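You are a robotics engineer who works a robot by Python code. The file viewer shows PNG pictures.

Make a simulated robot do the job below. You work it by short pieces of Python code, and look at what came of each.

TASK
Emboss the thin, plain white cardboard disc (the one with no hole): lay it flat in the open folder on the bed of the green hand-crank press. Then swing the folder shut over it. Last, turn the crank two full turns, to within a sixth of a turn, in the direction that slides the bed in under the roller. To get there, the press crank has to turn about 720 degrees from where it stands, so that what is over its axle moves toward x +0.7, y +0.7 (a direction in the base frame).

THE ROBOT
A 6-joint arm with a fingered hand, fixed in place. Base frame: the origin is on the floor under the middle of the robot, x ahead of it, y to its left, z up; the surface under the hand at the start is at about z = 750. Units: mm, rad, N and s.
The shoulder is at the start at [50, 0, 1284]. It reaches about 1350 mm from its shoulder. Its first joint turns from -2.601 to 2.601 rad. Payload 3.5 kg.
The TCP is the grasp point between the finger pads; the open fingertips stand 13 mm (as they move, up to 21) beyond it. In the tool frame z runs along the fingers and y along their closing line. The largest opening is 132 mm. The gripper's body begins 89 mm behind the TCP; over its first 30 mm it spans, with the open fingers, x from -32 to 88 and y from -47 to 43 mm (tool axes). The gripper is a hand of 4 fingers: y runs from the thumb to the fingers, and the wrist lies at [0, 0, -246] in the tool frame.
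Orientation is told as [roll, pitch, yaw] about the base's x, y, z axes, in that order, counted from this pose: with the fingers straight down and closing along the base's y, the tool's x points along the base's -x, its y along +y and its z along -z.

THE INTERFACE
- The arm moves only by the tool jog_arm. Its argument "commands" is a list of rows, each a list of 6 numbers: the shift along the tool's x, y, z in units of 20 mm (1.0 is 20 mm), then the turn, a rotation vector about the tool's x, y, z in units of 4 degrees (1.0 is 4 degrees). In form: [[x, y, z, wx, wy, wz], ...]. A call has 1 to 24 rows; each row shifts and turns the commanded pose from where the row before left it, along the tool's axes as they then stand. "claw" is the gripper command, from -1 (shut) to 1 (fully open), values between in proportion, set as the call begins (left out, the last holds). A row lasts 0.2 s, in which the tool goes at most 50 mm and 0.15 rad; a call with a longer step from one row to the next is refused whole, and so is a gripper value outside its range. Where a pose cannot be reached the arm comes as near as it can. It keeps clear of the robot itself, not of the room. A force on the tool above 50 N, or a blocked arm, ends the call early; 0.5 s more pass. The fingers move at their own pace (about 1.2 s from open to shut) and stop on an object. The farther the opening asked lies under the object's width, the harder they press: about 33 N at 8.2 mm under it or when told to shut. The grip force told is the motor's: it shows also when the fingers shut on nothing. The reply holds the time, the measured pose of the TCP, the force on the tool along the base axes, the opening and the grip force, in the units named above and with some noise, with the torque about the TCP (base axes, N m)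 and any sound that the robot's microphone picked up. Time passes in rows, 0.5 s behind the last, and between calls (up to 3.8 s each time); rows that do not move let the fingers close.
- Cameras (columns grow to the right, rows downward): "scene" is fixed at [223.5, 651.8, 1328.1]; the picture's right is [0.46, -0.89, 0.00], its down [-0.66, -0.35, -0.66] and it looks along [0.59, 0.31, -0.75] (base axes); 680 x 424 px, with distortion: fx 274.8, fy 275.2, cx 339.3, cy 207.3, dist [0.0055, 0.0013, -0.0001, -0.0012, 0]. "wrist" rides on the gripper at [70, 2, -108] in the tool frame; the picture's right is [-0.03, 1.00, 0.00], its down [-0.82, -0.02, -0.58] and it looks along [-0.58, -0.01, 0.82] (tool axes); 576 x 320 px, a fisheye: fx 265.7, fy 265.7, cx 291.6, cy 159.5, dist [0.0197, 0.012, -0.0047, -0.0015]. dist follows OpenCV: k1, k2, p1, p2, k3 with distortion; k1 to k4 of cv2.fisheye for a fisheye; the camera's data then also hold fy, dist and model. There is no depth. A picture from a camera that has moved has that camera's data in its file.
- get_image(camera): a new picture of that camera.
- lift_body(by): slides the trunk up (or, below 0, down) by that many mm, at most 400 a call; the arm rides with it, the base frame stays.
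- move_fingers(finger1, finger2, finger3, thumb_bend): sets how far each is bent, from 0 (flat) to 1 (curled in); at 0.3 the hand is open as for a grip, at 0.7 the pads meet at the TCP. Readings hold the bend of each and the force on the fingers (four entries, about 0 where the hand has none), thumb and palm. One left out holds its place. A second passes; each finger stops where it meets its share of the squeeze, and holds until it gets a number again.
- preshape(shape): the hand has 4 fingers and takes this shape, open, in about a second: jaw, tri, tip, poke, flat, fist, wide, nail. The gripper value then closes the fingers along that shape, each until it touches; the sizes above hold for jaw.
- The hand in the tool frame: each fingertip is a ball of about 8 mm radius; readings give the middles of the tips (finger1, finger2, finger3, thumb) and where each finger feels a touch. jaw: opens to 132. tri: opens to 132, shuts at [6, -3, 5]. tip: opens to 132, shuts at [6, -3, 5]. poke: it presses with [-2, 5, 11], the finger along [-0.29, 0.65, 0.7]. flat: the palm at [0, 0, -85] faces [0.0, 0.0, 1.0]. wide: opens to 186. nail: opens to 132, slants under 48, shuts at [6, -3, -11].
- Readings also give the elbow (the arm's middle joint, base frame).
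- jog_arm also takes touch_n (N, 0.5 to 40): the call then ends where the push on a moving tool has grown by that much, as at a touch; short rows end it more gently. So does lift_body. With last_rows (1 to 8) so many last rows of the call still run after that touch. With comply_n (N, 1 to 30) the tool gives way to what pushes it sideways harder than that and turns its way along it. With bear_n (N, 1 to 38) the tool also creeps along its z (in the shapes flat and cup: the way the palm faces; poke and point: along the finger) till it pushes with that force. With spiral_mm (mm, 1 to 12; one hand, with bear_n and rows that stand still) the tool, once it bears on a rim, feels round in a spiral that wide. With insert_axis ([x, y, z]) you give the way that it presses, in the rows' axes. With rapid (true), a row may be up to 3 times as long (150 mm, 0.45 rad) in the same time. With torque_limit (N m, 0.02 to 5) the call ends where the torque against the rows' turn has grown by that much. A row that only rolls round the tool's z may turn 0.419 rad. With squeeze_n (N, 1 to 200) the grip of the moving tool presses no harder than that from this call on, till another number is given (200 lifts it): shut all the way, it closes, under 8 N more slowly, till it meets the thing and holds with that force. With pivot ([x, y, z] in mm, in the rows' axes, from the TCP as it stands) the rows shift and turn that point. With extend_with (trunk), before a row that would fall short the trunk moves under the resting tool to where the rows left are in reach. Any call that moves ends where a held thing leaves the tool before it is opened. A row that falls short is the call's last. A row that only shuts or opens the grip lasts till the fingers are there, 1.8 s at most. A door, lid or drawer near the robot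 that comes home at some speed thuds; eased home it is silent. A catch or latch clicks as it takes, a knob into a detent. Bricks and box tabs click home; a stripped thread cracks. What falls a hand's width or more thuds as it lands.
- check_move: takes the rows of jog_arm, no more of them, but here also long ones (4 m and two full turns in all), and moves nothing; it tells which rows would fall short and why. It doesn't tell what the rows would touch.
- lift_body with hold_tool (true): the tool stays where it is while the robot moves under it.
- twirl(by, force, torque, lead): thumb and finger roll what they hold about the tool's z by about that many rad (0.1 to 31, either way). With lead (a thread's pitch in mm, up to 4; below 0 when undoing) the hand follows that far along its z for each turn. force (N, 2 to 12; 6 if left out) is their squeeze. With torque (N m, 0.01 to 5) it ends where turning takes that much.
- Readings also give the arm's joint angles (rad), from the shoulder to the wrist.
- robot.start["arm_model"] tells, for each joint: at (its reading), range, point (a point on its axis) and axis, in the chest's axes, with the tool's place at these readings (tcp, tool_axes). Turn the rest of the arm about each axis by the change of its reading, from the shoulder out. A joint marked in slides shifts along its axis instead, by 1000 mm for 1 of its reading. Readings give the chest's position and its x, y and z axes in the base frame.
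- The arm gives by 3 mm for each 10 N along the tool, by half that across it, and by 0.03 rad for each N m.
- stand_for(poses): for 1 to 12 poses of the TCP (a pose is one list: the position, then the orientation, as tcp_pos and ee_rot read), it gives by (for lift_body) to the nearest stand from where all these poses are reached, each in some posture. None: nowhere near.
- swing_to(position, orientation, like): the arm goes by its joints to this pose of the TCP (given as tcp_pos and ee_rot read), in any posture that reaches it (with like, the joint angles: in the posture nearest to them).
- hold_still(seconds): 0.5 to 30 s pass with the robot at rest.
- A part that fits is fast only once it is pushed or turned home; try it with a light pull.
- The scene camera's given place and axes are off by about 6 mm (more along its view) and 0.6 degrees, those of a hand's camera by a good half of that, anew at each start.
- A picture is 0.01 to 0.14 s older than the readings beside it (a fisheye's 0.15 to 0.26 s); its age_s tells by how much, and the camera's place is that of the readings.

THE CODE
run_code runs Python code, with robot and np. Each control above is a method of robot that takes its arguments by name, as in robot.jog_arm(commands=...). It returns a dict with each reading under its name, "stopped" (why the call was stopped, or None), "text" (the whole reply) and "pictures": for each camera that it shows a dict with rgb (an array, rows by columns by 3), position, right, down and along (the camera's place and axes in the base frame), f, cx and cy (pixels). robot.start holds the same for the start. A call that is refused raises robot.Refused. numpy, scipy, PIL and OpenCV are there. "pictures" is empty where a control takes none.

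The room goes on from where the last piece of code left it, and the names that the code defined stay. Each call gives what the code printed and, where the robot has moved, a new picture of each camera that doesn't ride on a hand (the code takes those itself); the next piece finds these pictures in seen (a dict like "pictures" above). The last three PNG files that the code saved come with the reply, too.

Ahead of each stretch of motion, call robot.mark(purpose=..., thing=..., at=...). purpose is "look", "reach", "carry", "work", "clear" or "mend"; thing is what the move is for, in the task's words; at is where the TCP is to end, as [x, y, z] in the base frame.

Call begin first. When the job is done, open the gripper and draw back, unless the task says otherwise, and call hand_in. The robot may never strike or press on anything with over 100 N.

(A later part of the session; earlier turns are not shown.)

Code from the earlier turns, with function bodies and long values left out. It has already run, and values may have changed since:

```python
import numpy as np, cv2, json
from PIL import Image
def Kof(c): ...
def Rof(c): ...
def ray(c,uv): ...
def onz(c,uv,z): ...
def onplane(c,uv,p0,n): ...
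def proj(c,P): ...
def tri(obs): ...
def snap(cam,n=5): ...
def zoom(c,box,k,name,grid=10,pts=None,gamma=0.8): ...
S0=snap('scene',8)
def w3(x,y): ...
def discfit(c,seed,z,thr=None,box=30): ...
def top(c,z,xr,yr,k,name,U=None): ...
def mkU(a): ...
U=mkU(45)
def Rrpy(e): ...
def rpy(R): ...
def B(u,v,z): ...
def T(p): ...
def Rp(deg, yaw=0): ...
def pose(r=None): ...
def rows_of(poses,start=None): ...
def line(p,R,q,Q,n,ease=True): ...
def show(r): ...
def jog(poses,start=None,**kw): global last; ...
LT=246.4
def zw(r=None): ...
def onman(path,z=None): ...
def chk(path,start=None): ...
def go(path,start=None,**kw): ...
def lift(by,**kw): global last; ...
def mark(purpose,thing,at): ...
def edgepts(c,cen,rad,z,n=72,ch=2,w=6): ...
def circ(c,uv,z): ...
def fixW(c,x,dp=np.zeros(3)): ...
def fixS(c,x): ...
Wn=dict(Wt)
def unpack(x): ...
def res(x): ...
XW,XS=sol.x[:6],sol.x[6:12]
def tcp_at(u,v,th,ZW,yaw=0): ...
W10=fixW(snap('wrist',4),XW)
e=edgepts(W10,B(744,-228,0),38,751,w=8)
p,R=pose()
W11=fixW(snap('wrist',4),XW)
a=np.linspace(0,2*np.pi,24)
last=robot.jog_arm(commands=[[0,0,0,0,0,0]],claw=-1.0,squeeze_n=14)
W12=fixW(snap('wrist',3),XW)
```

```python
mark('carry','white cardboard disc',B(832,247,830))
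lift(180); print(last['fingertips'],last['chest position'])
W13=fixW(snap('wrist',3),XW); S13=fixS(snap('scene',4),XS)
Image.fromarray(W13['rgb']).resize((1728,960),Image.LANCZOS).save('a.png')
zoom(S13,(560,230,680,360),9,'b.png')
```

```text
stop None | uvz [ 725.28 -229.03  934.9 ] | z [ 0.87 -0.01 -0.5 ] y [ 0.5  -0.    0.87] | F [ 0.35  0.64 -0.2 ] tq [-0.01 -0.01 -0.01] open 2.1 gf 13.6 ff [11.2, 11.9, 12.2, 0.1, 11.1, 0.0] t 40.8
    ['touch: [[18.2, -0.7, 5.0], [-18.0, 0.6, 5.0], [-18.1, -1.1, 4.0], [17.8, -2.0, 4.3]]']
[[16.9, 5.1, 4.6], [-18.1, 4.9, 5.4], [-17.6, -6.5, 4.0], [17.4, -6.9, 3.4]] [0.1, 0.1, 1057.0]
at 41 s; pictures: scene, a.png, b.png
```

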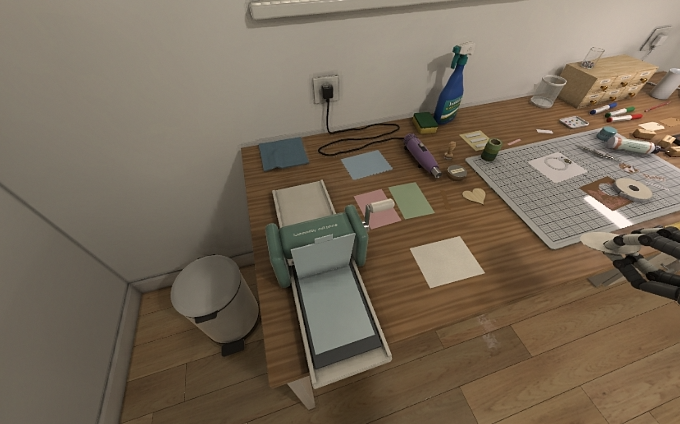

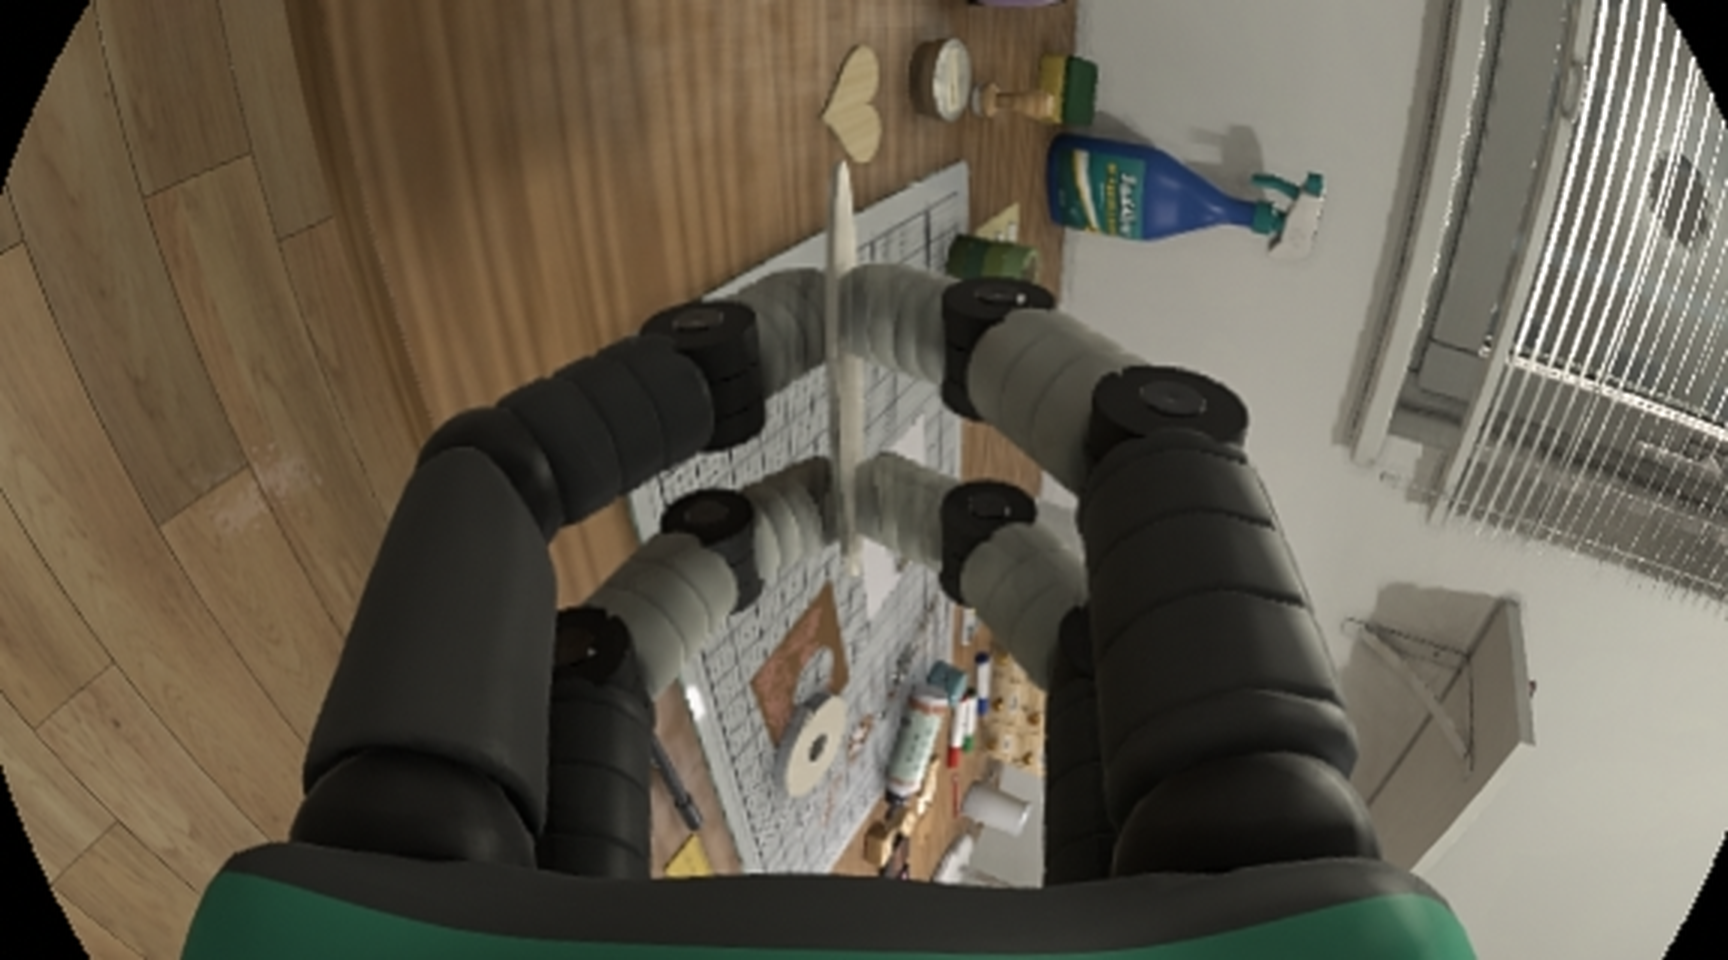

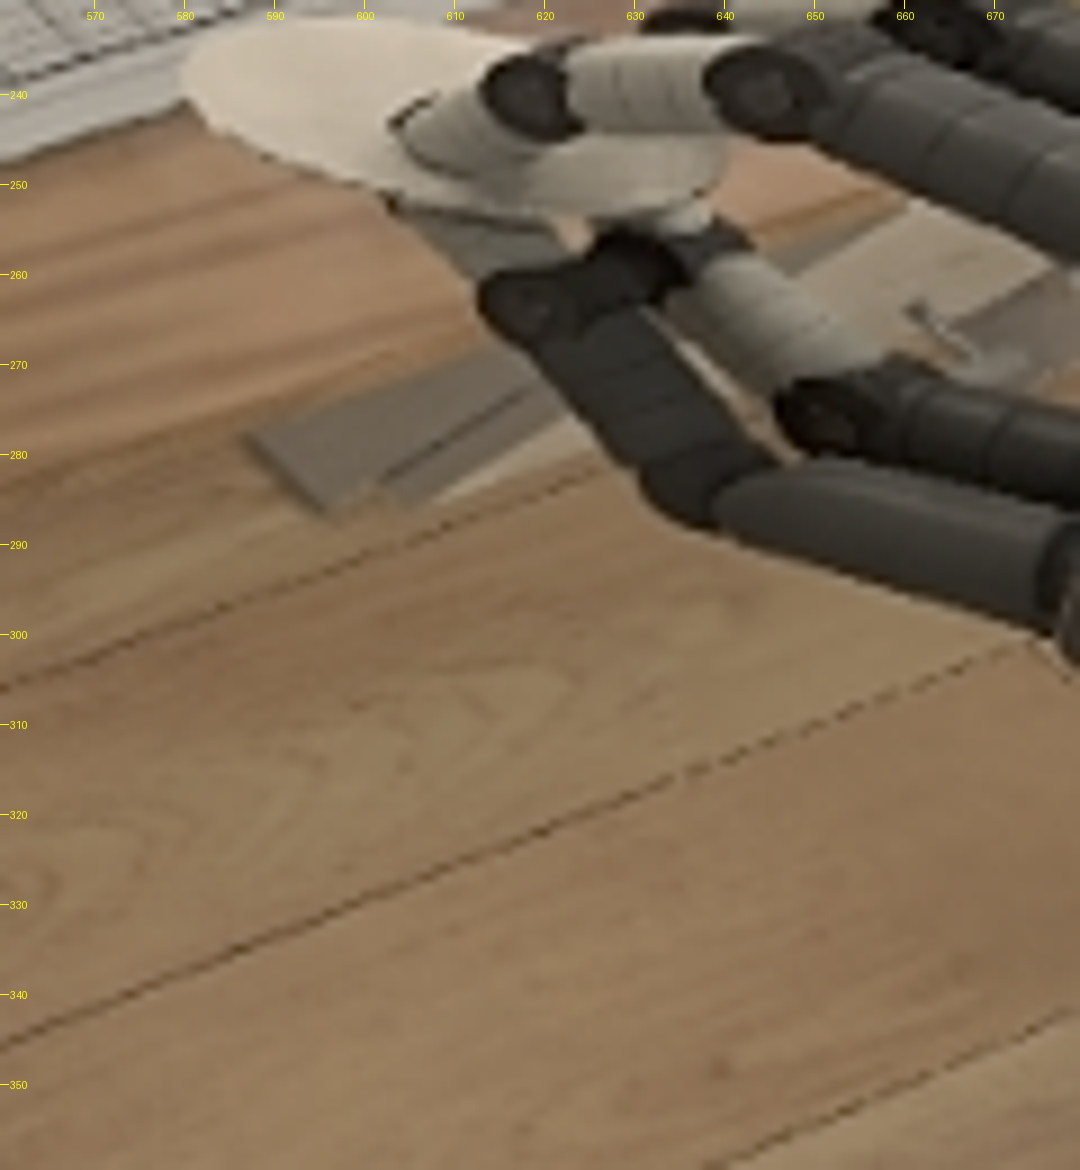

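```python
Wc=fixW(Wn,XW); Y=np.array([0,1.,0])
# disc centre in the tool frame from its two tangent rays
A=[];b=[]
for uv,sg in ((w3(843,160),1),(w3(853,577),-1)):
    d=ray(Wc,uv)[0]; d2=np.array([d[0],d[2]]); d2/=np.linalg.norm(d2); n=np.array([d2[1],-d2[0]])
    A.append(n); b.append(n@Wc['position'][[0,2]]-sg*38)
print('disc centre x,z',np.linalg.solve(A,b))
p,R=pose()
print('far rim (scene)',[R.T@(onplane(S13,uv,p-R[:,1],R[:,1])[0]-p) for uv in ((579.7,238),(595,231.3),(640,247),(625,253.3),(590,246.8))])
Sc=fixS(S0,XS)
for z in (770,780,790): print(z,(onz(Sc,[(298.5,279),(349,265.5),(375,334),(315,354.5)],z)@U)[:,:2].ravel())
ZW=1057.5
st=tcp_at(725.5,-228.7,30,ZW)
N=16; path=[]
for i in range(1,N+1):
    s=i/N; s=0.35*s+0.65*(3*s*s-2*s**3)
    path.append(tcp_at(725.5+(830-725.5)*s**1.5,-228.7+(248+228.7)*s,30+20*s,ZW))
go(path,start=st)
W14=fixW(snap('wrist',5),XW); S14=fixS(snap('scene',4),XS)
Image.fromarray(W14['rgb']).resize((1728,960),Image.LANCZOS).save('a.png')
```

```text
disc centre x,z [ 0.95 18.71]
far rim (scene) [array([24.63, -1.  , 48.74]), array([-19.1 ,  -1.  ,  54.44]), array([-17.15,  -1.  , -13.62]), array([ 19.67,  -1.  , -16.58]), array([40.59, -1.  , 19.94])]
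770 [914.   307.99 912.65 191.17 757.46 190.13 757.01 308.98]
780 [908.69 307.92 907.37 193.19 754.96 192.16 754.52 308.89]
790 [903.38 307.85 902.08 195.21 752.45 194.2  752.02 308.81]
stop None | uvz [831.84 248.48 869.4 ] | z [ 0.64 -0.   -0.77] y [ 0.77 -0.    0.64] | F [-0.14  0.42  0.4 ] tq [-0.01 -0.    0.  ] open 1.9 gf 13.3 ff [11.5, 11.6, 11.7, 0.0, 11.3, 0.0] t 44.5
    ['touch: [[18.3, -0.7, 3.9], [-17.9, -0.7, 4.7], [-18.3, -2.2, 4.2], [18.1, -2.1, 3.6]]', "joints allow a turn about the tool's z of: [2.443, -3.491]"]
at 44 s; pictures: scene, a.png
```

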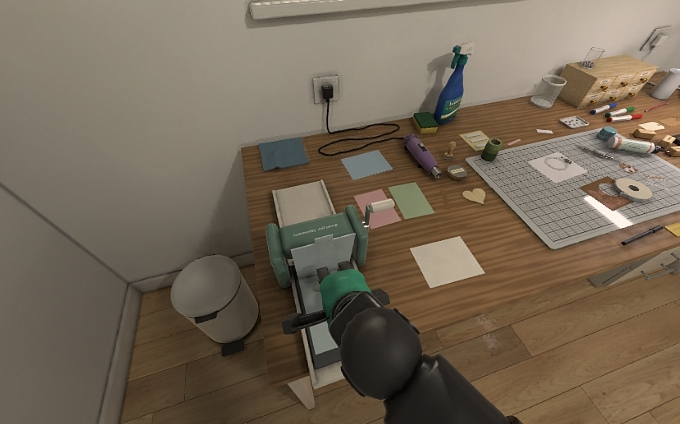

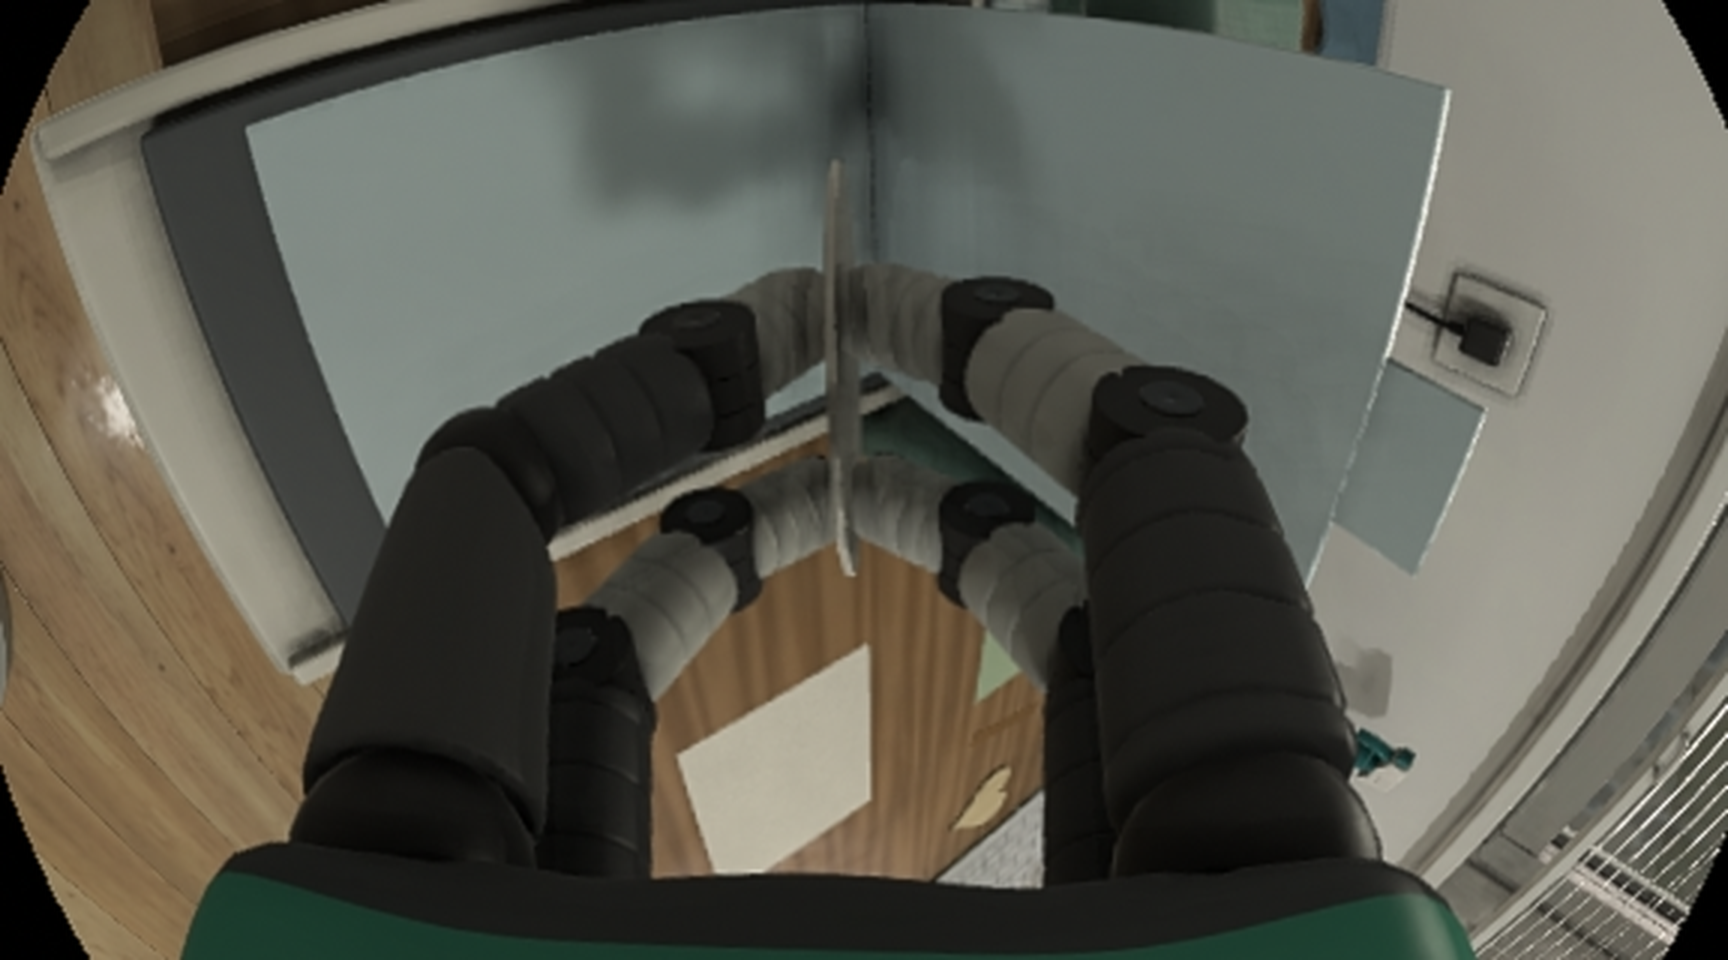

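```python
obs={'base near left':((315,354.5),w3(246,128)),'hinge left':((298.5,279),w3(866,4)),'hinge right':((349,265.5),w3(874,371)),
'lid top left':((290.5,249),w3(1448,90)),'tab top left':((314.3,238),w3(1485,408)),'tab top right':((332.5,233.4),w3(1415,574)),'tab root left':((314.7,243),w3(1389,357)),
'bed near left':((314,369),w3(143,137)),'tray near right':((391,360),w3(302,684)),'paper':((459.3,235.2),w3(868,643)),'paper2':((484.5,272.5),w3(870,799)),'paper3':((409,248),w3(679,755))}
for k,(a,b) in obs.items():
    X,e=tri([(Sc,a),(W14,b)]); print(k,T(X),e,'| wrist only z=772/780:',T(onz(W14,b,772)[0])[:2],T(onz(W14,b,780)[0])[:2])
```

```text
base near left [756.8  308.42 771.24] [np.float64(0.6), np.float64(0.6)] | wrist only z=772/780: [756.93 307.9 ] [757.27 308.23]
hinge left [904.35 308.47 788.41] [np.float64(0.6), np.float64(0.6)] | wrist only z=772/780: [918.06 308.44] [911.45 308.75]
hinge right [909.45 193.52 778.67] [np.float64(1.4), np.float64(1.4)] | wrist only z=772/780: [916.41 189.34] [909.87 194.8 ]
lid top left [885.46 308.68 933.26] [np.float64(0.1), np.float64(0.1)] | wrist only z=772/780: [1698.46  261.51] [1658.13  263.85]
tab top left [883.39 266.96 950.68] [np.float64(0.3), np.float64(0.3)] | wrist only z=772/780: [ 4175.3  -1074.76] [ 4027.96 -1014.7 ]
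tab top right [883.4  235.27 950.8 ] [np.float64(0.3), np.float64(0.3)] | wrist only z=772/780: [ 4250.22 -2036.97] [ 4099.65 -1935.33]
tab root left [885.07 267.26 933.72] [np.float64(0.5), np.float64(0.5)] | wrist only z=772/780: [1718.94  -63.96] [1677.72  -47.56]
bed near left [735.08 314.94 769.41] [np.float64(1.3), np.float64(1.3)] | wrist only z=772/780: [735.6  313.69] [736.86 313.77]
tray near right [711.29 175.76 768.72] [np.float64(4.7), np.float64(4.7)] | wrist only z=772/780: [715.4  174.51] [717.54 180.61]
paper [1060.45 -259.38  538.22] [np.float64(26.0), np.float64(26.0)] | wrist only z=772/780: [908.02  61.76] [901.83  72.73]
paper2 [859.93 -89.09 760.13] [np.float64(51.0), np.float64(51.0)] | wrist only z=772/780: [903.69 -61.41] [897.69 -45.13]
paper3 [842.54  82.9  817.01] [np.float64(43.2), np.float64(43.2)] | wrist only z=772/780: [813.55  64.17] [811.45  75.03]
at 44 s; pictures: none, as the robot has not moved
```

```python
lift(-48)
W15=fixW(snap('wrist',4),XW)
Image.fromarray(W15['rgb']).resize((1728,960),Image.LANCZOS).save('a.png')
obs2={'base near left':((315,354.5),w3(246,128))}
```

```text
stop None | uvz [832.83 247.63 823.4 ] | z [ 0.64  0.   -0.77] y [ 0.77 -0.    0.64] | F [ 0.07  0.21 -0.2 ] tq [ 0.01  0.01 -0.04] open 1.8 gf 13.7 ff [11.6, 11.7, 11.5, 0.0, 11.2, 0.1] t 45.6
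    ['touch: [[17.3, -1.9, 5.1], [-17.9, 0.8, 6.1], [-18.2, -2.3, 4.4], [19.1, -1.8, 3.7]]']
at 46 s; pictures: scene, a.png
```

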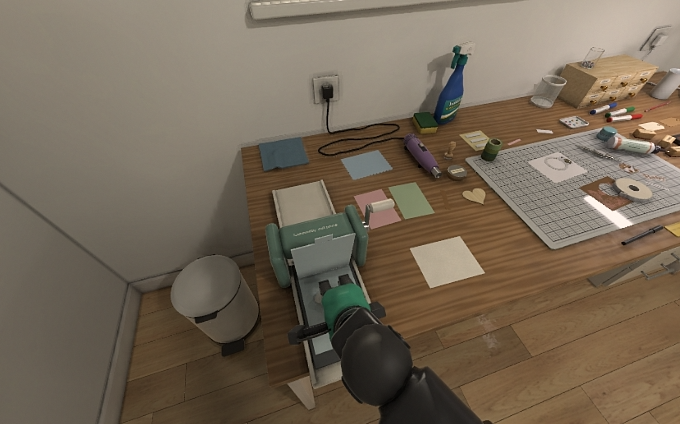

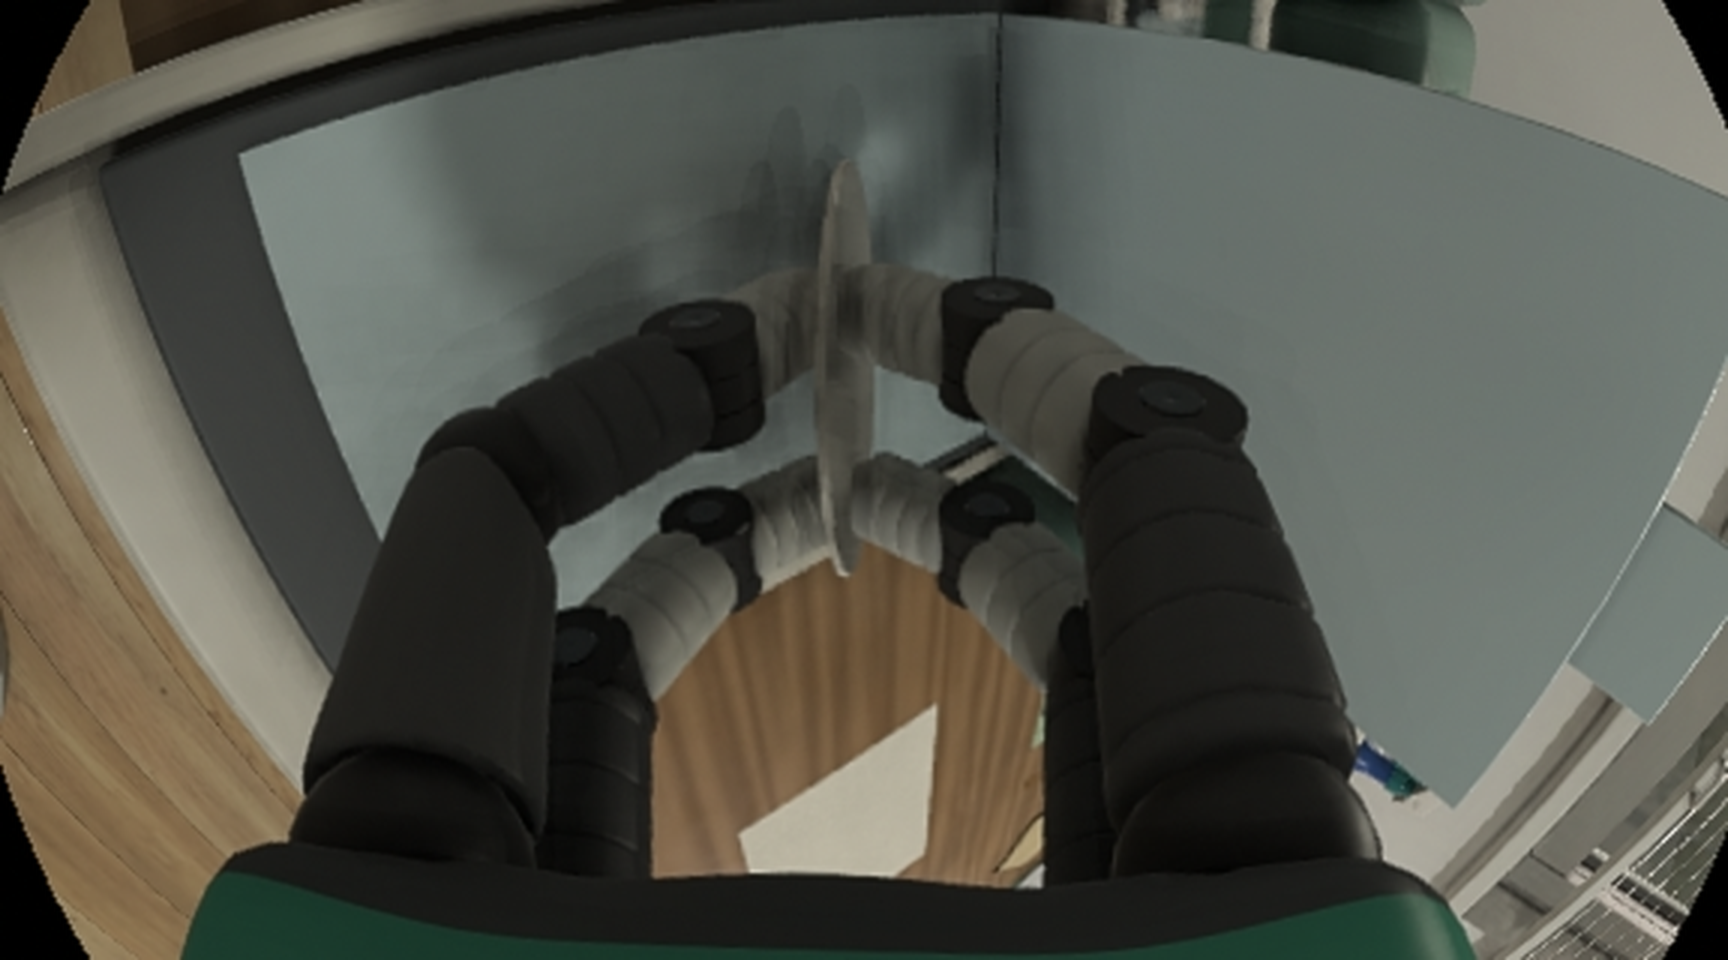

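```python
ZW=1009.8
st=tcp_at(831.5,248,50,ZW)
mark('clear','white cardboard disc',B(782,248,821))
path=[tcp_at(831.5-d,248+0.04*d,50,ZW) for d in (0,0,3,9,17,27,37,45,49)]
go(path,start=st,claw=-0.72)
W16=fixW(snap('wrist',4),XW); S16=fixS(snap('scene',4),XS)
Image.fromarray(W16['rgb']).resize((1728,960),Image.LANCZOS).save('a.png')
top(W16,781,(720,930),(170,330),5,'b.png',U)
```

```text
stop None | uvz [784.96 248.27 822.3 ] | z [ 0.64  0.   -0.77] y [ 0.77 -0.    0.64] | F [ 0.21  0.49 -0.2 ] tq [0.01 0.   0.01] open 18.4 gf 0.0 ff [0.0, 0.1, 0.0, 0.0, 0.1, 0.1] t 48.6
    ["joints allow a turn about the tool's z of: [2.443, -3.491]"]
at 49 s; pictures: scene, a.png, b.png
```

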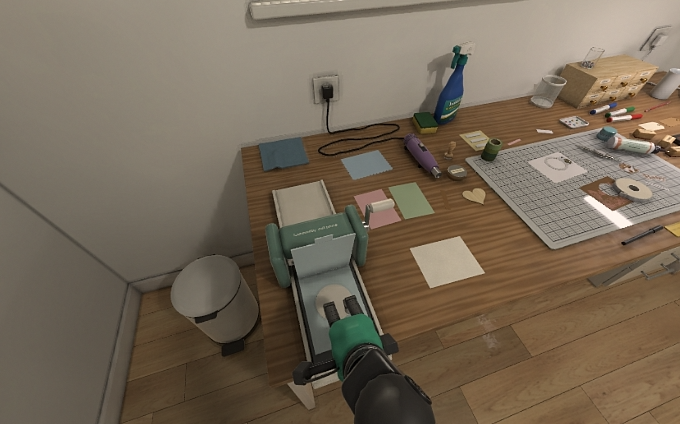

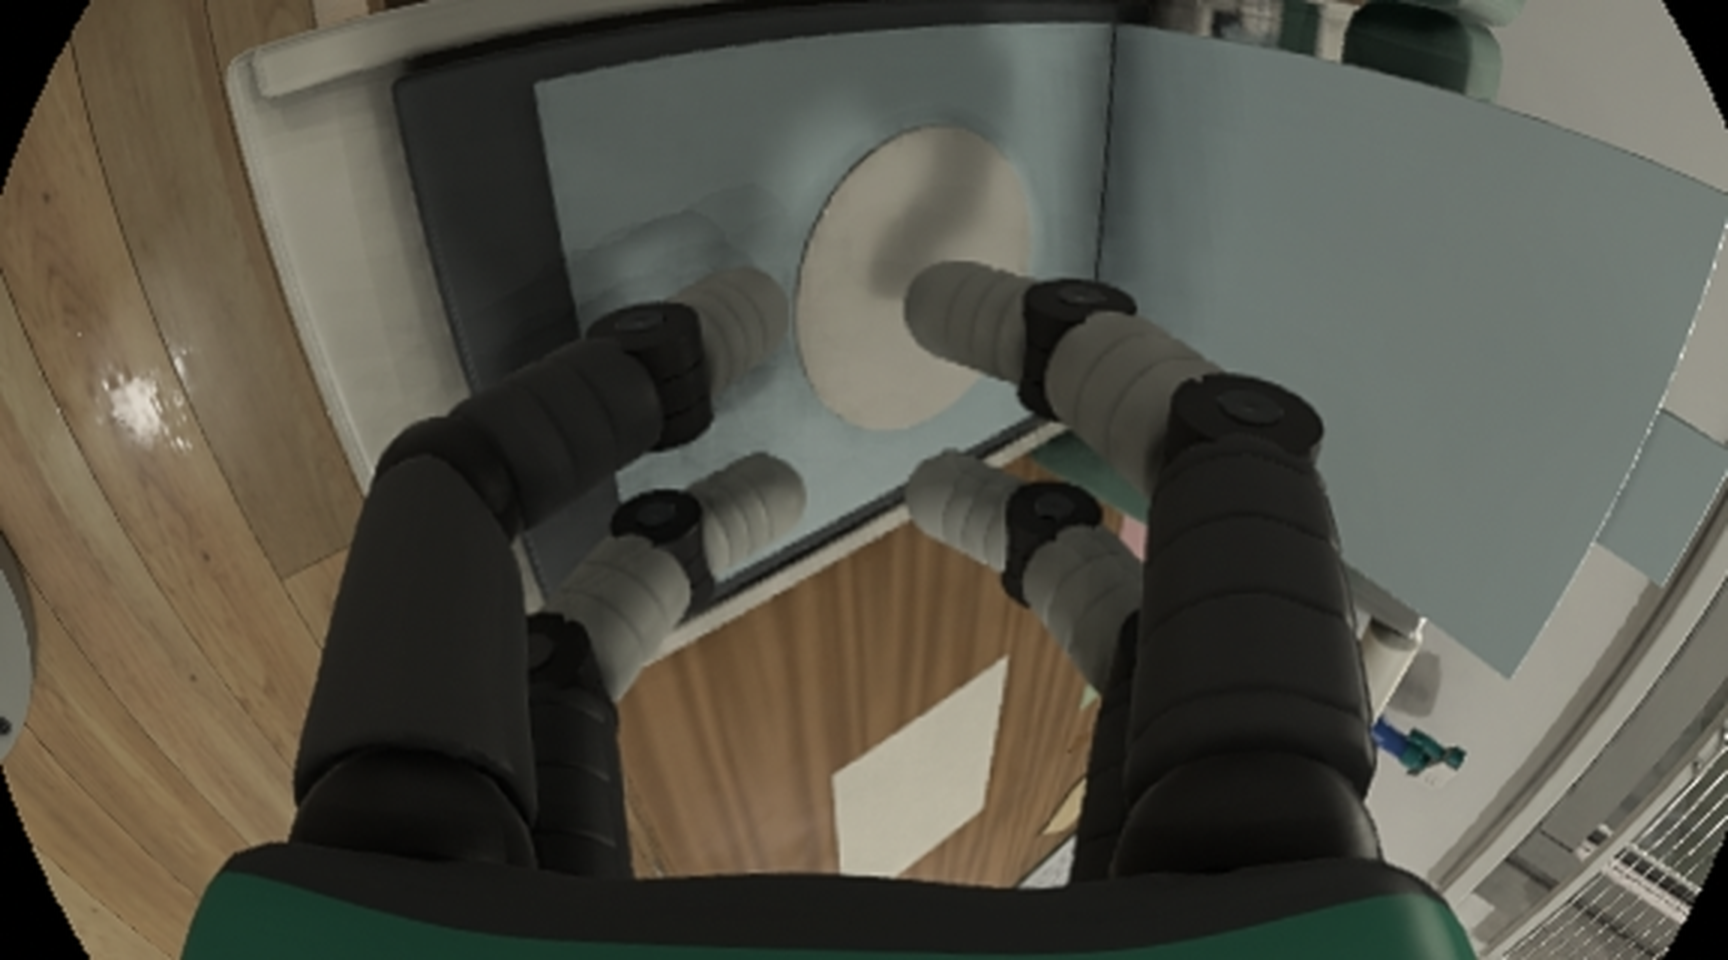

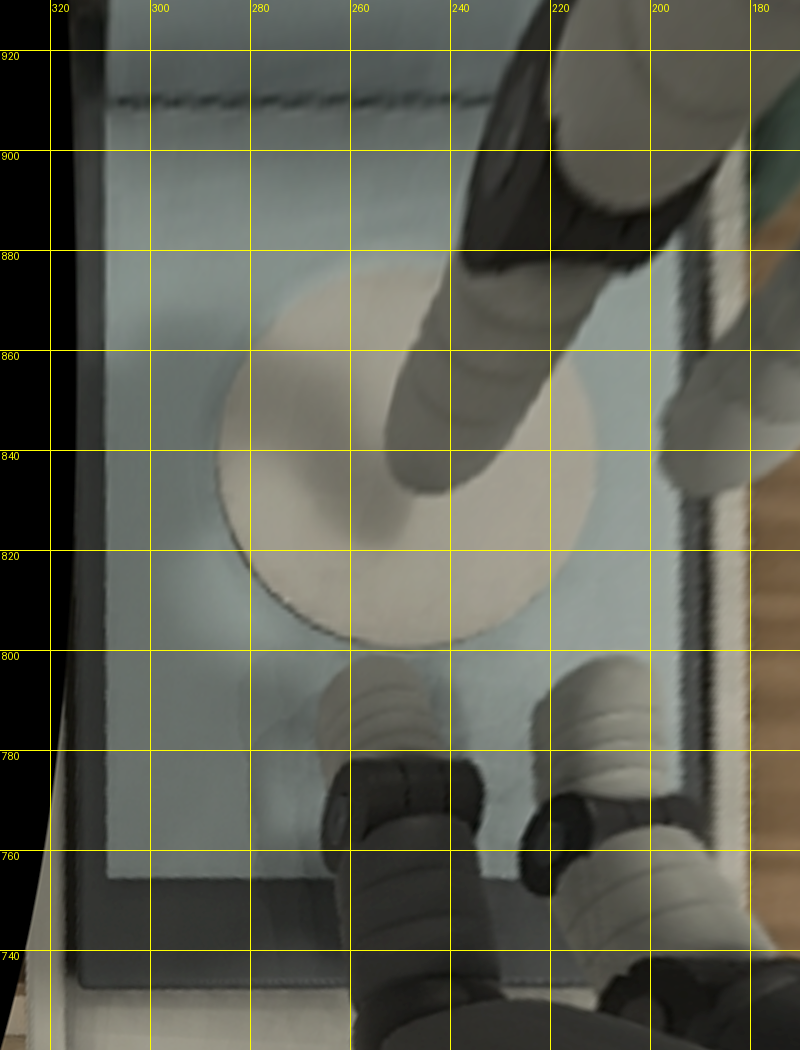

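```python
X=np.array([1.,0,0])
J={}
for n,uv,x in (('open f1 dip',(1322,320),27),('open f1 pip',(1375,440),28),('open th ip',(370,355),27),('open th mcp',(345,490),18),('open f3 dip',(455,545),-9),
               ('shut f1 dip',(1033,293),27),('shut f1 pip',(1205,402),28),('shut th ip',(680,318),27),('shut th mcp',(480,470),18),('shut f3 dip',(688,510),-9),('shut f3 pip',(570,650),-8),
               ('18 f1 dip',(1082,294),27),('18 f1 pip',(1250,407),28),('18 th ip',(635,322),27),('18 th mcp',(440,475),18),('18 f3 dip',(655,512),-9),('18 f3 pip',(540,652),-8)):
    J[n]=onplane(Wc,w3(*uv),[x,0,0],X)[0]; print(n,J[n])
ob={'lid top right':[(Sc,(355.3,233)),(W15,w3(1453,808)),(W16,w3(1508,680))],'tab top right':[(Sc,(332.5,233.4)),(W14,w3(1415,574)),(W15,w3(1648,725)),(W16,w3(1662,586))],
'tab root right':[(W15,w3(1570,664)),(W16,w3(1597,543)),(Sc,(332.7,238.3))],'base near left':[(Sc,(315,354.5)),(W14,w3(246,128)),(W15,w3(239,154)),(W16,w3(535,84))],
'hinge left':[(Sc,(298.5,279)),(W14,w3(866,4)),(W15,w3(1000,13)),(W16,w3(1115,24))],'bed near left':[(Sc,(314,369)),(W14,w3(143,137)),(W15,w3(102,168)),(W16,w3(395,85))],
'tray near left':[(Sc,(314,388.5)),(W14,w3(33,130)),(W16,w3(230,65))]}
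for k,o in ob.items():
    Xx,e=tri(o); print(k,T(Xx),e)
```

```text
open f1 dip [ 27.    69.04 -15.96]
open f1 pip [ 28.    57.99 -49.03]
open th ip [ 27.   -69.33 -18.46]
open th mcp [ 18.   -64.42 -39.78]
open f3 dip [ -9.   -66.78 -18.6 ]
shut f1 dip [27.   26.84 -9.  ]
shut f1 pip [ 28.    40.21 -41.24]
shut th ip [ 27.   -21.5  -14.36]
shut th mcp [ 18.   -44.85 -36.19]
shut f3 dip [ -9.   -26.84  -9.89]
shut f3 pip [ -8.   -37.79 -42.1 ]
18 f1 dip [27.   33.86 -9.23]
18 f1 pip [ 28.    45.25 -42.29]
18 th ip [ 27.   -27.79 -14.79]
18 th mcp [ 18.   -50.46 -37.02]
18 f3 dip [ -9.   -32.44 -10.28]
18 f3 pip [ -8.   -42.19 -42.66]
lid top right [883.48 193.46 934.73] [np.float64(0.1), np.float64(0.4), np.float64(0.4)]
tab top right [881.62 235.44 952.29] [np.float64(0.4), np.float64(1.7), np.float64(1.2), np.float64(0.5)]
tab root right [883.57 235.12 936.01] [np.float64(0.4), np.float64(0.4), np.float64(0.2)]
base near left [756.75 307.71 773.53] [np.float64(1.4), np.float64(0.4), np.float64(1.5), np.float64(0.2)]
hinge left [907.15 308.39 784.52] [np.float64(0.9), np.float64(0.7), np.float64(1.7), np.float64(1.5)]
bed near left [734.79 313.71 770.22] [np.float64(2.5), np.float64(0.5), np.float64(1.8), np.float64(0.8)]
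tray near left [708.71 324.21 755.54] [np.float64(0.7), np.float64(0.7), np.float64(0.1)]
at 49 s; pictures: none, as the robot has not moved
```

```python
HU,HZ,LL=909.,780.,174.
def fing(t):
    f=lambda a,b,c:np.array([np.interp(t,[10,17,74],[a[i],b[i],c[i]]) for i in (0,1)])
    up=[np.array([t,5]),f((27,-9.4),(33,-9.7),(68,-17)),f((39,-41.7),(43.7,-42.5),(58,-49)),np.array([28,-95])]
    th=[np.array([-t,5]),f((-21.5,-14.4),(-27.8,-14.8),(-69,-18.5)),f((-45,-36),(-50.5,-37),(-64,-40)),np.array([-30,-95])]
    lo=[q*[-1,1] for q in up]
    def samp(pl):
        P=[];Rr=[]; rad=[8.3,10,11.5,12]
        for i in range(3):
            for s in np.linspace(0,1,10): P.append(pl[i]*(1-s)+pl[i+1]*s); Rr.append(rad[i]*(1-s)+rad[i+1]*s)
        return np.array(P),np.array(Rr)
    a=samp(up); b=samp(th); c=samp(lo)
    return a,(np.r_[b[0],c[0]],np.r_[b[1],c[1]])
def place(P,u,th,ZW):
    t=np.radians(th); y=np.array([np.sin(t),np.cos(t)]); z=np.array([np.cos(t),-np.sin(t)])
    return np.array([u,ZW-LT*np.sin(t)])+np.outer(P[:,0],y)+np.outer(P[:,1],z)
def liddist(Q,Rr,phi,L=LL):
    d=np.array([-np.cos(np.radians(phi)),np.sin(np.radians(phi))]); q=Q-[HU,HZ]
    s=np.clip(q@d,0,L); return (np.linalg.norm(q-np.outer(s,d),axis=1)-Rr-1).min()
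def polar(q): return np.hypot(q[0]-HU,q[1]-HZ),np.degrees(np.arctan2(q[1]-HZ,HU-q[0]))
def cage(u,th,t,ZW):
    (Pu,Ru),(Pl,Rl)=fing(t); Qu,Ql=place(Pu,u,th,ZW),place(Pl,u,th,ZW)
    ru,pu=polar(Qu[0]); rl,pl=polar(Ql[0])
    ph=np.arange(pl,pu,.25); fr=[p for p in ph if liddist(Qu,Ru,p)>0 and liddist(Ql,Rl,p)>0]
    return (round(ru),round(rl)),((round(min(fr),1),round(max(fr),1)) if fr else None),Qu[0].round(),Ql[0].round()
ZW=1030; t=27
plan=[]
for th in (22,24,27,30,34,38,42,46,50,54,58,62,66,70,74):
    us=np.arange(900,700,-0.5); best=None
    for u in us:
        (Pu,Ru),(Pl,Rl)=fing(t)
        ru=polar(place(Pu,u,th,ZW)[0])[0]; rl=polar(place(Pl,u,th,ZW)[0])[0]
        if max(ru,rl)<=160: best=u
    print(th,best,cage(best,th,t,ZW) if best else None); plan.append((best,th))
```

```text
22 None None
24 None None
27 887.5 ((160, 116), (np.float64(80.1), np.float64(81.8)), array([904., 940.]), array([880., 892.]))
30 830.0 ((160, 134), (np.float64(52.9), np.float64(63.9)), array([848., 928.]), array([821., 881.]))
34 799.5 ((160, 149), (np.float64(39.6), np.float64(52.1)), array([819., 912.]), array([789., 867.]))
38 780.0 ((159, 160), (np.float64(31.1), np.float64(43.6)), array([801., 896.]), array([767., 854.]))
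42 776.0 ((151, 160), (np.float64(26.2), np.float64(38.7)), array([798., 882.]), array([762., 842.]))
46 773.5 ((143, 160), (np.float64(22.4), np.float64(34.2)), array([796., 868.]), array([758., 830.]))
50 772.0 ((136, 160), (np.float64(19.3), np.float64(29.3)), array([796., 855.]), array([755., 820.]))
54 771.0 ((129, 160), (np.float64(16.8), np.float64(24.6)), array([796., 842.]), array([752., 811.]))
58 771.0 ((124, 160), (np.float64(14.6), np.float64(20.1)), array([797., 831.]), array([751., 802.]))
62 771.5 ((119, 160), (np.float64(13.0), np.float64(15.5)), array([798., 821.]), array([750., 795.]))
66 772.0 ((115, 160), None, array([799., 811.]), array([749., 789.]))
70 773.0 ((111, 160), None, array([800., 803.]), array([749., 785.]))
74 774.0 ((109, 160), None, array([801., 796.]), array([749., 781.]))
at 49 s; pictures: none, as the robot has not moved
```

```python
ZW=1038; t=32
def clr(u,th,t,ZW,phi=80.8):
    (Pu,Ru),(Pl,Rl)=fing(t); return round(liddist(place(Pu,u,th,ZW),Ru,phi),1),round(liddist(place(Pl,u,th,ZW),Rl,phi),1)
for th in (20,22,24,26,28,29,30,31):
    print(th,[(u,)+tuple(map(float,clr(u,th,t,ZW))) for u in (860,870,875,880,884,888)])
plan=[]
for th in (30,31,32,34,37,40,44,48,52,56,60,64,68,72):
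    best=None
    for u in np.arange(900,700,-0.5):
        (Pu,Ru),(Pl,Rl)=fing(t)
        ru=polar(place(Pu,u,th,ZW)[0])[0]; rl=polar(place(Pl,u,th,ZW)[0])[0]
        if ru<=160 and rl<=163: best=u
    print(th,best,cage(best,th,t,ZW) if best else None); plan.append((best,th))
```

```text
20 [(860, 21.5, 22.5), (870, 21.4, 12.7), (875, 22.5, 7.7), (880, 24.3, 2.8), (884, 26.2, -1.2), (888, 28.4, -5.1)]
22 [(860, 12.9, 24.9), (870, 13.1, 15.0), (875, 14.8, 10.1), (880, 17.4, 5.1), (884, 19.9, 1.2), (888, 22.7, -2.8)]
24 [(860, 4.4, 27.2), (870, 5.4, 17.3), (875, 8.2, 12.4), (880, 11.8, 7.4), (884, 14.9, 3.5), (888, 18.0, -0.5)]
26 [(860, -3.8, 29.4), (870, -0.5, 19.6), (875, 3.4, 14.6), (880, 7.4, 9.7), (884, 10.6, 5.8), (888, 13.7, 1.8)]
28 [(860, -7.0, 31.7), (870, -4.5, 21.8), (875, -0.5, 16.9), (880, 3.5, 11.9), (884, 6.8, 8.0), (888, 9.3, 4.0)]
29 [(860, -6.8, 32.8), (870, -6.4, 22.9), (875, -2.3, 18.0), (880, 1.8, 13.0), (884, 4.3, 9.1), (888, 6.6, 5.1)]
30 [(860, -6.6, 33.9), (870, -8.1, 24.0), (875, -4.0, 19.1), (880, -0.7, 14.1), (884, 1.6, 10.2), (888, 4.0, 6.2)]
31 [(860, -6.4, 34.9), (870, -9.4, 25.1), (875, -6.4, 20.1), (880, -3.4, 15.2), (884, -0.9, 11.3), (888, 1.5, 7.3)]
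30 None None
31 852.5 ((160, 122), (np.float64(60.3), np.float64(72.1)), array([873., 936.]), array([840., 881.]))
32 838.0 ((160, 129), (np.float64(53.6), np.float64(67.6)), array([859., 932.]), array([825., 878.]))
34 817.5 ((160, 139), (np.float64(44.8), np.float64(60.8)), array([840., 924.]), array([804., 871.]))
37 796.0 ((160, 152), (np.float64(36.1), np.float64(52.3)), array([819., 912.]), array([781., 861.]))
40 780.0 ((160, 163), (np.float64(29.8), np.float64(45.8)), array([804., 901.]), array([763., 852.]))
44 776.5 ((151, 163), (np.float64(25.5), np.float64(41.3)), array([802., 886.]), array([758., 840.]))
48 774.5 ((142, 163), (np.float64(22.3), np.float64(36.8)), array([802., 873.]), array([754., 830.]))
52 773.5 ((134, 163), (np.float64(19.3), np.float64(32.6)), array([802., 860.]), array([751., 820.]))
56 773.0 ((126, 163), (np.float64(17.0), np.float64(28.0)), array([802., 847.]), array([749., 812.]))
60 773.5 ((119, 163), (np.float64(15.3), np.float64(23.6)), array([804., 836.]), array([748., 804.]))
64 774.0 ((114, 163), (np.float64(13.9), np.float64(19.1)), array([805., 826.]), array([747., 798.]))
68 774.5 ((109, 163), (np.float64(12.8), np.float64(14.8)), array([806., 817.]), array([747., 793.]))
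72 775.5 ((106, 163), None, array([807., 809.]), array([747., 789.]))
at 49 s; pictures: none, as the robot has not moved
```

```python
mark('reach','folder lid',B(882,251,917))
lift(26); print(last['chest position'])
ZW=1036.3; t=32
st=tcp_at(784,248.3,50,ZW)
way=[(786,47.5),(792,42.5),(802,36),(816,29.5),(833,24.5),(850,21.8),(865,21.3),(875,22.5),(880,25),(882,27.3),(882,28.8)]
print([clr(u,th,t,ZW) for u,th in way])
path=[tcp_at(u,248.3+2.7*min(1,(i+1)/6),th,ZW) for i,(u,th) in enumerate(way)]
go(path,start=st,claw=-1+2*48/132,squeeze_n=200)
print(last['fingertips'])
W17=fixW(snap('wrist',4),XW)
Image.fromarray(W17['rgb']).resize((1728,960),Image.LANCZOS).save('a.png')
```

```text
stop None | uvz [783.76 249.61 848.  ] | z [ 0.64 -0.   -0.77] y [ 0.77 -0.    0.64] | F [0.64 0.78 0.9 ] tq [ 0.04 -0.04  0.  ] open 18.4 gf 0.1 ff [0.0, 0.1, 0.1, 0.0, 0.0, 0.1] t 49.6
[0.2, -0.7, 1036.6]
[(np.float64(69.6), np.float64(124.2)), (np.float64(63.6), np.float64(113.8)), (np.float64(52.3), np.float64(97.7)), (np.float64(37.0), np.float64(77.0)), (np.float64(22.5), np.float64(54.7)), (np.float64(16.2), np.float64(34.8)), (np.float64(13.7), np.float64(19.4)), (np.float64(11.5), np.float64(10.9)), (np.float64(8.5), np.float64(8.8)), (np.float64(5.4), np.float64(9.5)), (np.float64(2.2), np.float64(11.1))]
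stop None | uvz [882.68 250.67 917.3 ] | z [ 0.88 -0.   -0.48] y [ 0.48 -0.    0.88] | F [ 0.71  0.14 -0.7 ] tq [-0.01  0.06 -0.03] open 47.9 gf 0.1 ff [0.0, 0.0, 0.0, 0.1, 0.0, 0.0] t 52.3
    ["joints allow a turn about the tool's z of: [2.269, -3.665]"]
[[18.0, 31.9, 4.7], [-18.0, 31.2, 5.3], [-17.8, -33.0, 5.5], [17.5, -31.2, 4.7]]
at 52 s; pictures: scene, a.png
```

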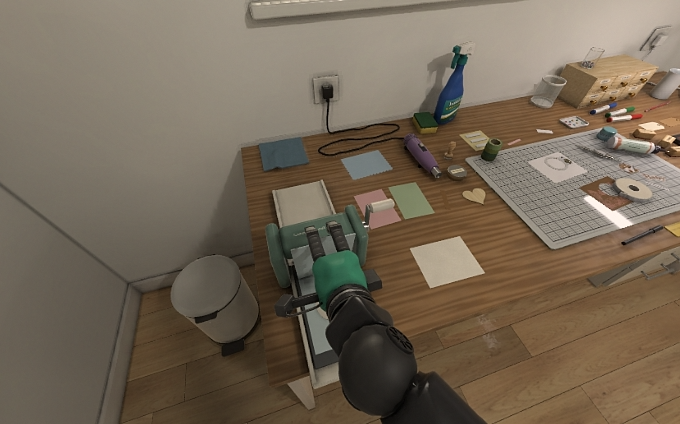

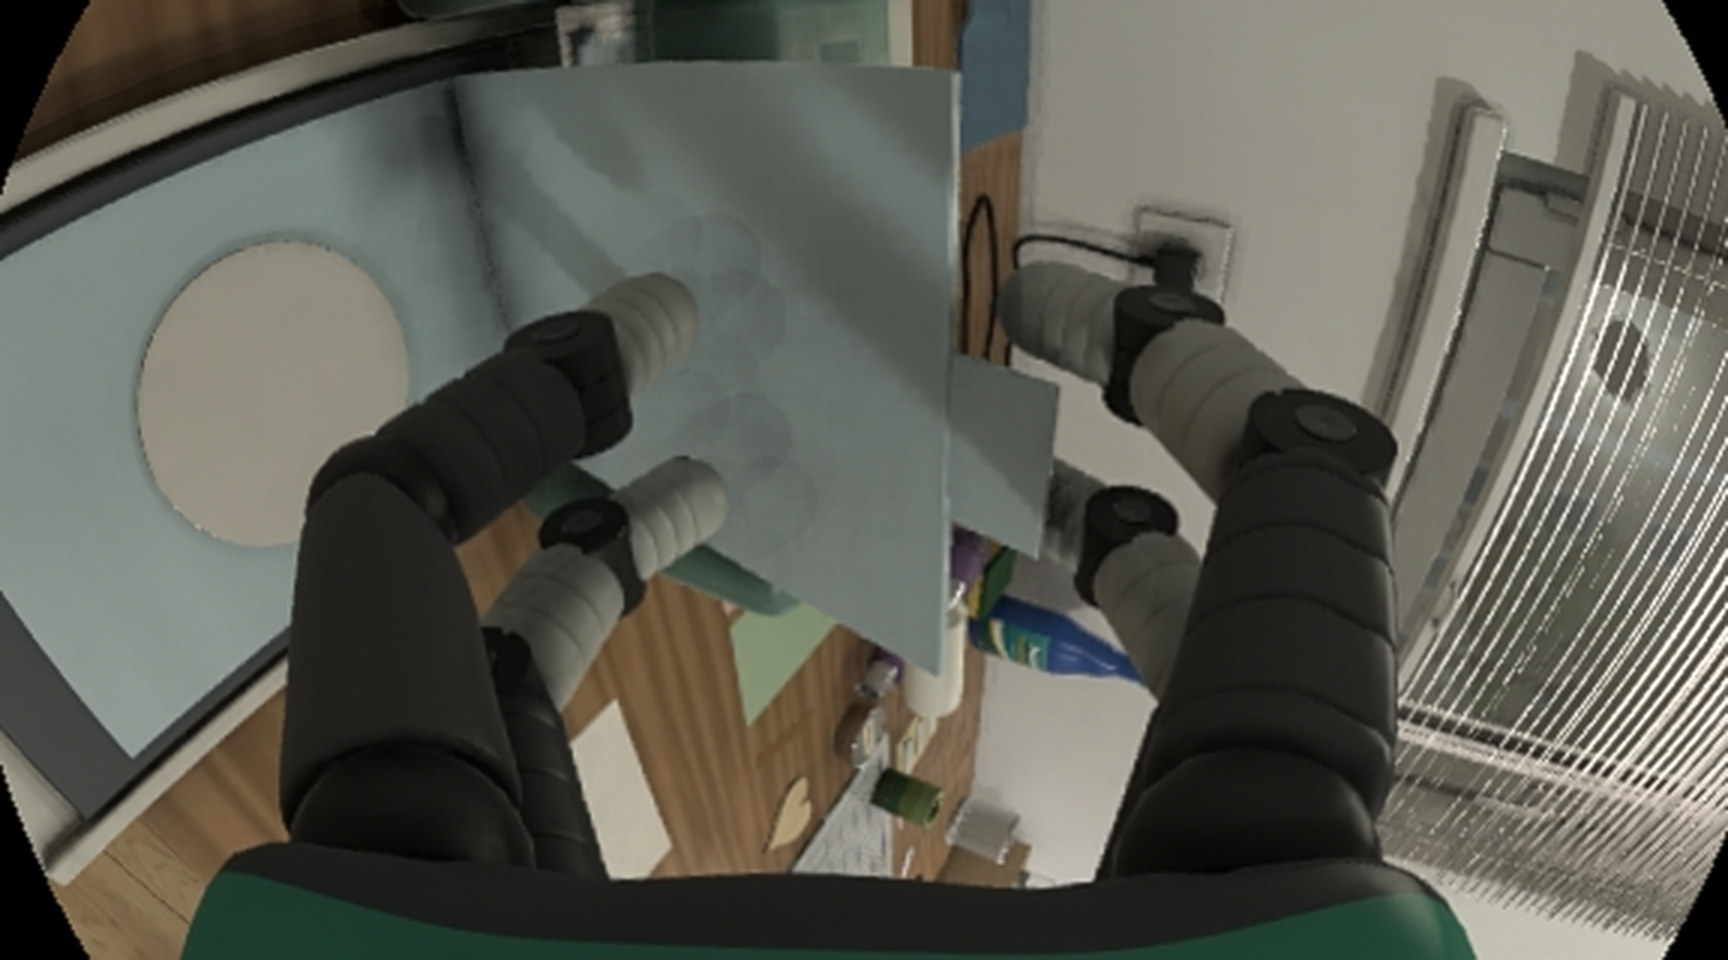

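```python
def th_for(u,rho):
    (Pu,Ru),_=fing(t)
    ths=np.arange(25,60,.05); return ths[np.argmin([abs(polar(place(Pu[:1],u,x,ZW)[0])[0]-rho) for x in ths])]
way=[(u,th_for(u,r)) for u,r in ((878,161),(871,160),(861,159),(849,158),(837,158),(825,158),(813,158),(802,158),(792,158),(784.5,157))]+[(779.5,42),(776.5,45),(775,48.3),(774,51.7),(773.5,55),(773.5,58),(774,60.5),(774,62)]
for u,th in way: print(u,round(th,1),cage(u,th,t,ZW))
mark('work','folder lid',tcp_at(774,251,62,ZW)[0])
go([tcp_at(u,251,th,ZW) for u,th in way],start=tcp_at(882,251,28.8,ZW))
W18=fixW(snap('wrist',5),XW); S18=fixS(snap('scene',4),XS)
Image.fromarray(W18['rgb']).resize((1728,960),Image.LANCZOS).save('a.png')
zoom(S18,(255,190,415,400),6,'b.png')
```

```text
878 29.5 ((161, 113), (np.float64(72.7), np.float64(79.7)), array([898., 941.]), array([867., 885.]))
871 29.9 ((160, 115), (np.float64(69.1), np.float64(77.4)), array([891., 939.]), array([859., 883.]))
861 30.4 ((159, 118), (np.float64(64.2), np.float64(74.5)), array([882., 937.]), array([849., 881.]))
849 31.3 ((158, 122), (np.float64(58.2), np.float64(70.4)), array([870., 933.]), array([837., 878.]))
837 32.2 ((158, 128), (np.float64(52.6), np.float64(66.9)), array([858., 930.]), array([824., 875.]))
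825 33.3 ((158, 134), (np.float64(47.3), np.float64(63.0)), array([847., 925.]), array([812., 872.]))
813 34.7 ((158, 140), (np.float64(42.3), np.float64(58.6)), array([835., 920.]), array([799., 867.]))
802 36.2 ((158, 147), (np.float64(37.7), np.float64(54.2)), array([825., 914.]), array([787., 862.]))
792 37.8 ((158, 153), (np.float64(33.6), np.float64(50.4)), array([816., 908.]), array([776., 857.]))
784.5 39.6 ((157, 158), (np.float64(30.4), np.float64(46.9)), array([809., 901.]), array([768., 852.]))
779.5 42 ((153, 161), (np.float64(27.1), np.float64(43.3)), array([805., 892.]), array([762., 844.]))
776.5 45 ((147, 162), (np.float64(24.2), np.float64(39.7)), array([803., 881.]), array([757., 836.]))
775 48.3 ((140, 162), (np.float64(21.5), np.float64(36.3)), array([802., 870.]), array([754., 827.]))
774 51.7 ((133, 162), (np.float64(19.3), np.float64(32.3)), array([802., 859.]), array([752., 819.]))
773.5 55 ((127, 162), (np.float64(17.1), np.float64(28.4)), array([803., 849.]), array([750., 812.]))
773.5 58 ((122, 162), (np.float64(15.8), np.float64(25.0)), array([803., 840.]), array([749., 806.]))
774 60.5 ((117, 162), (np.float64(14.7), np.float64(22.2)), array([804., 833.]), array([749., 802.]))
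774 62 ((115, 162), (np.float64(14.1), np.float64(20.6)), array([805., 829.]), array([748., 799.]))
stop None | uvz [773.43 251.87 818.3 ] | z [ 0.47 -0.   -0.88] y [ 0.88 -0.    0.47] | F [ 0.78 -0.78 -0.5 ] tq [-0.01  0.01  0.01] open 48.0 gf 0.1 ff [0.0, 0.0, 0.0, 0.0, 0.1, 0.0] t 56.3
    ["joints allow a turn about the tool's z of: [2.443, -3.491]"]
at 56 s; pictures: scene, a.png, b.png
```

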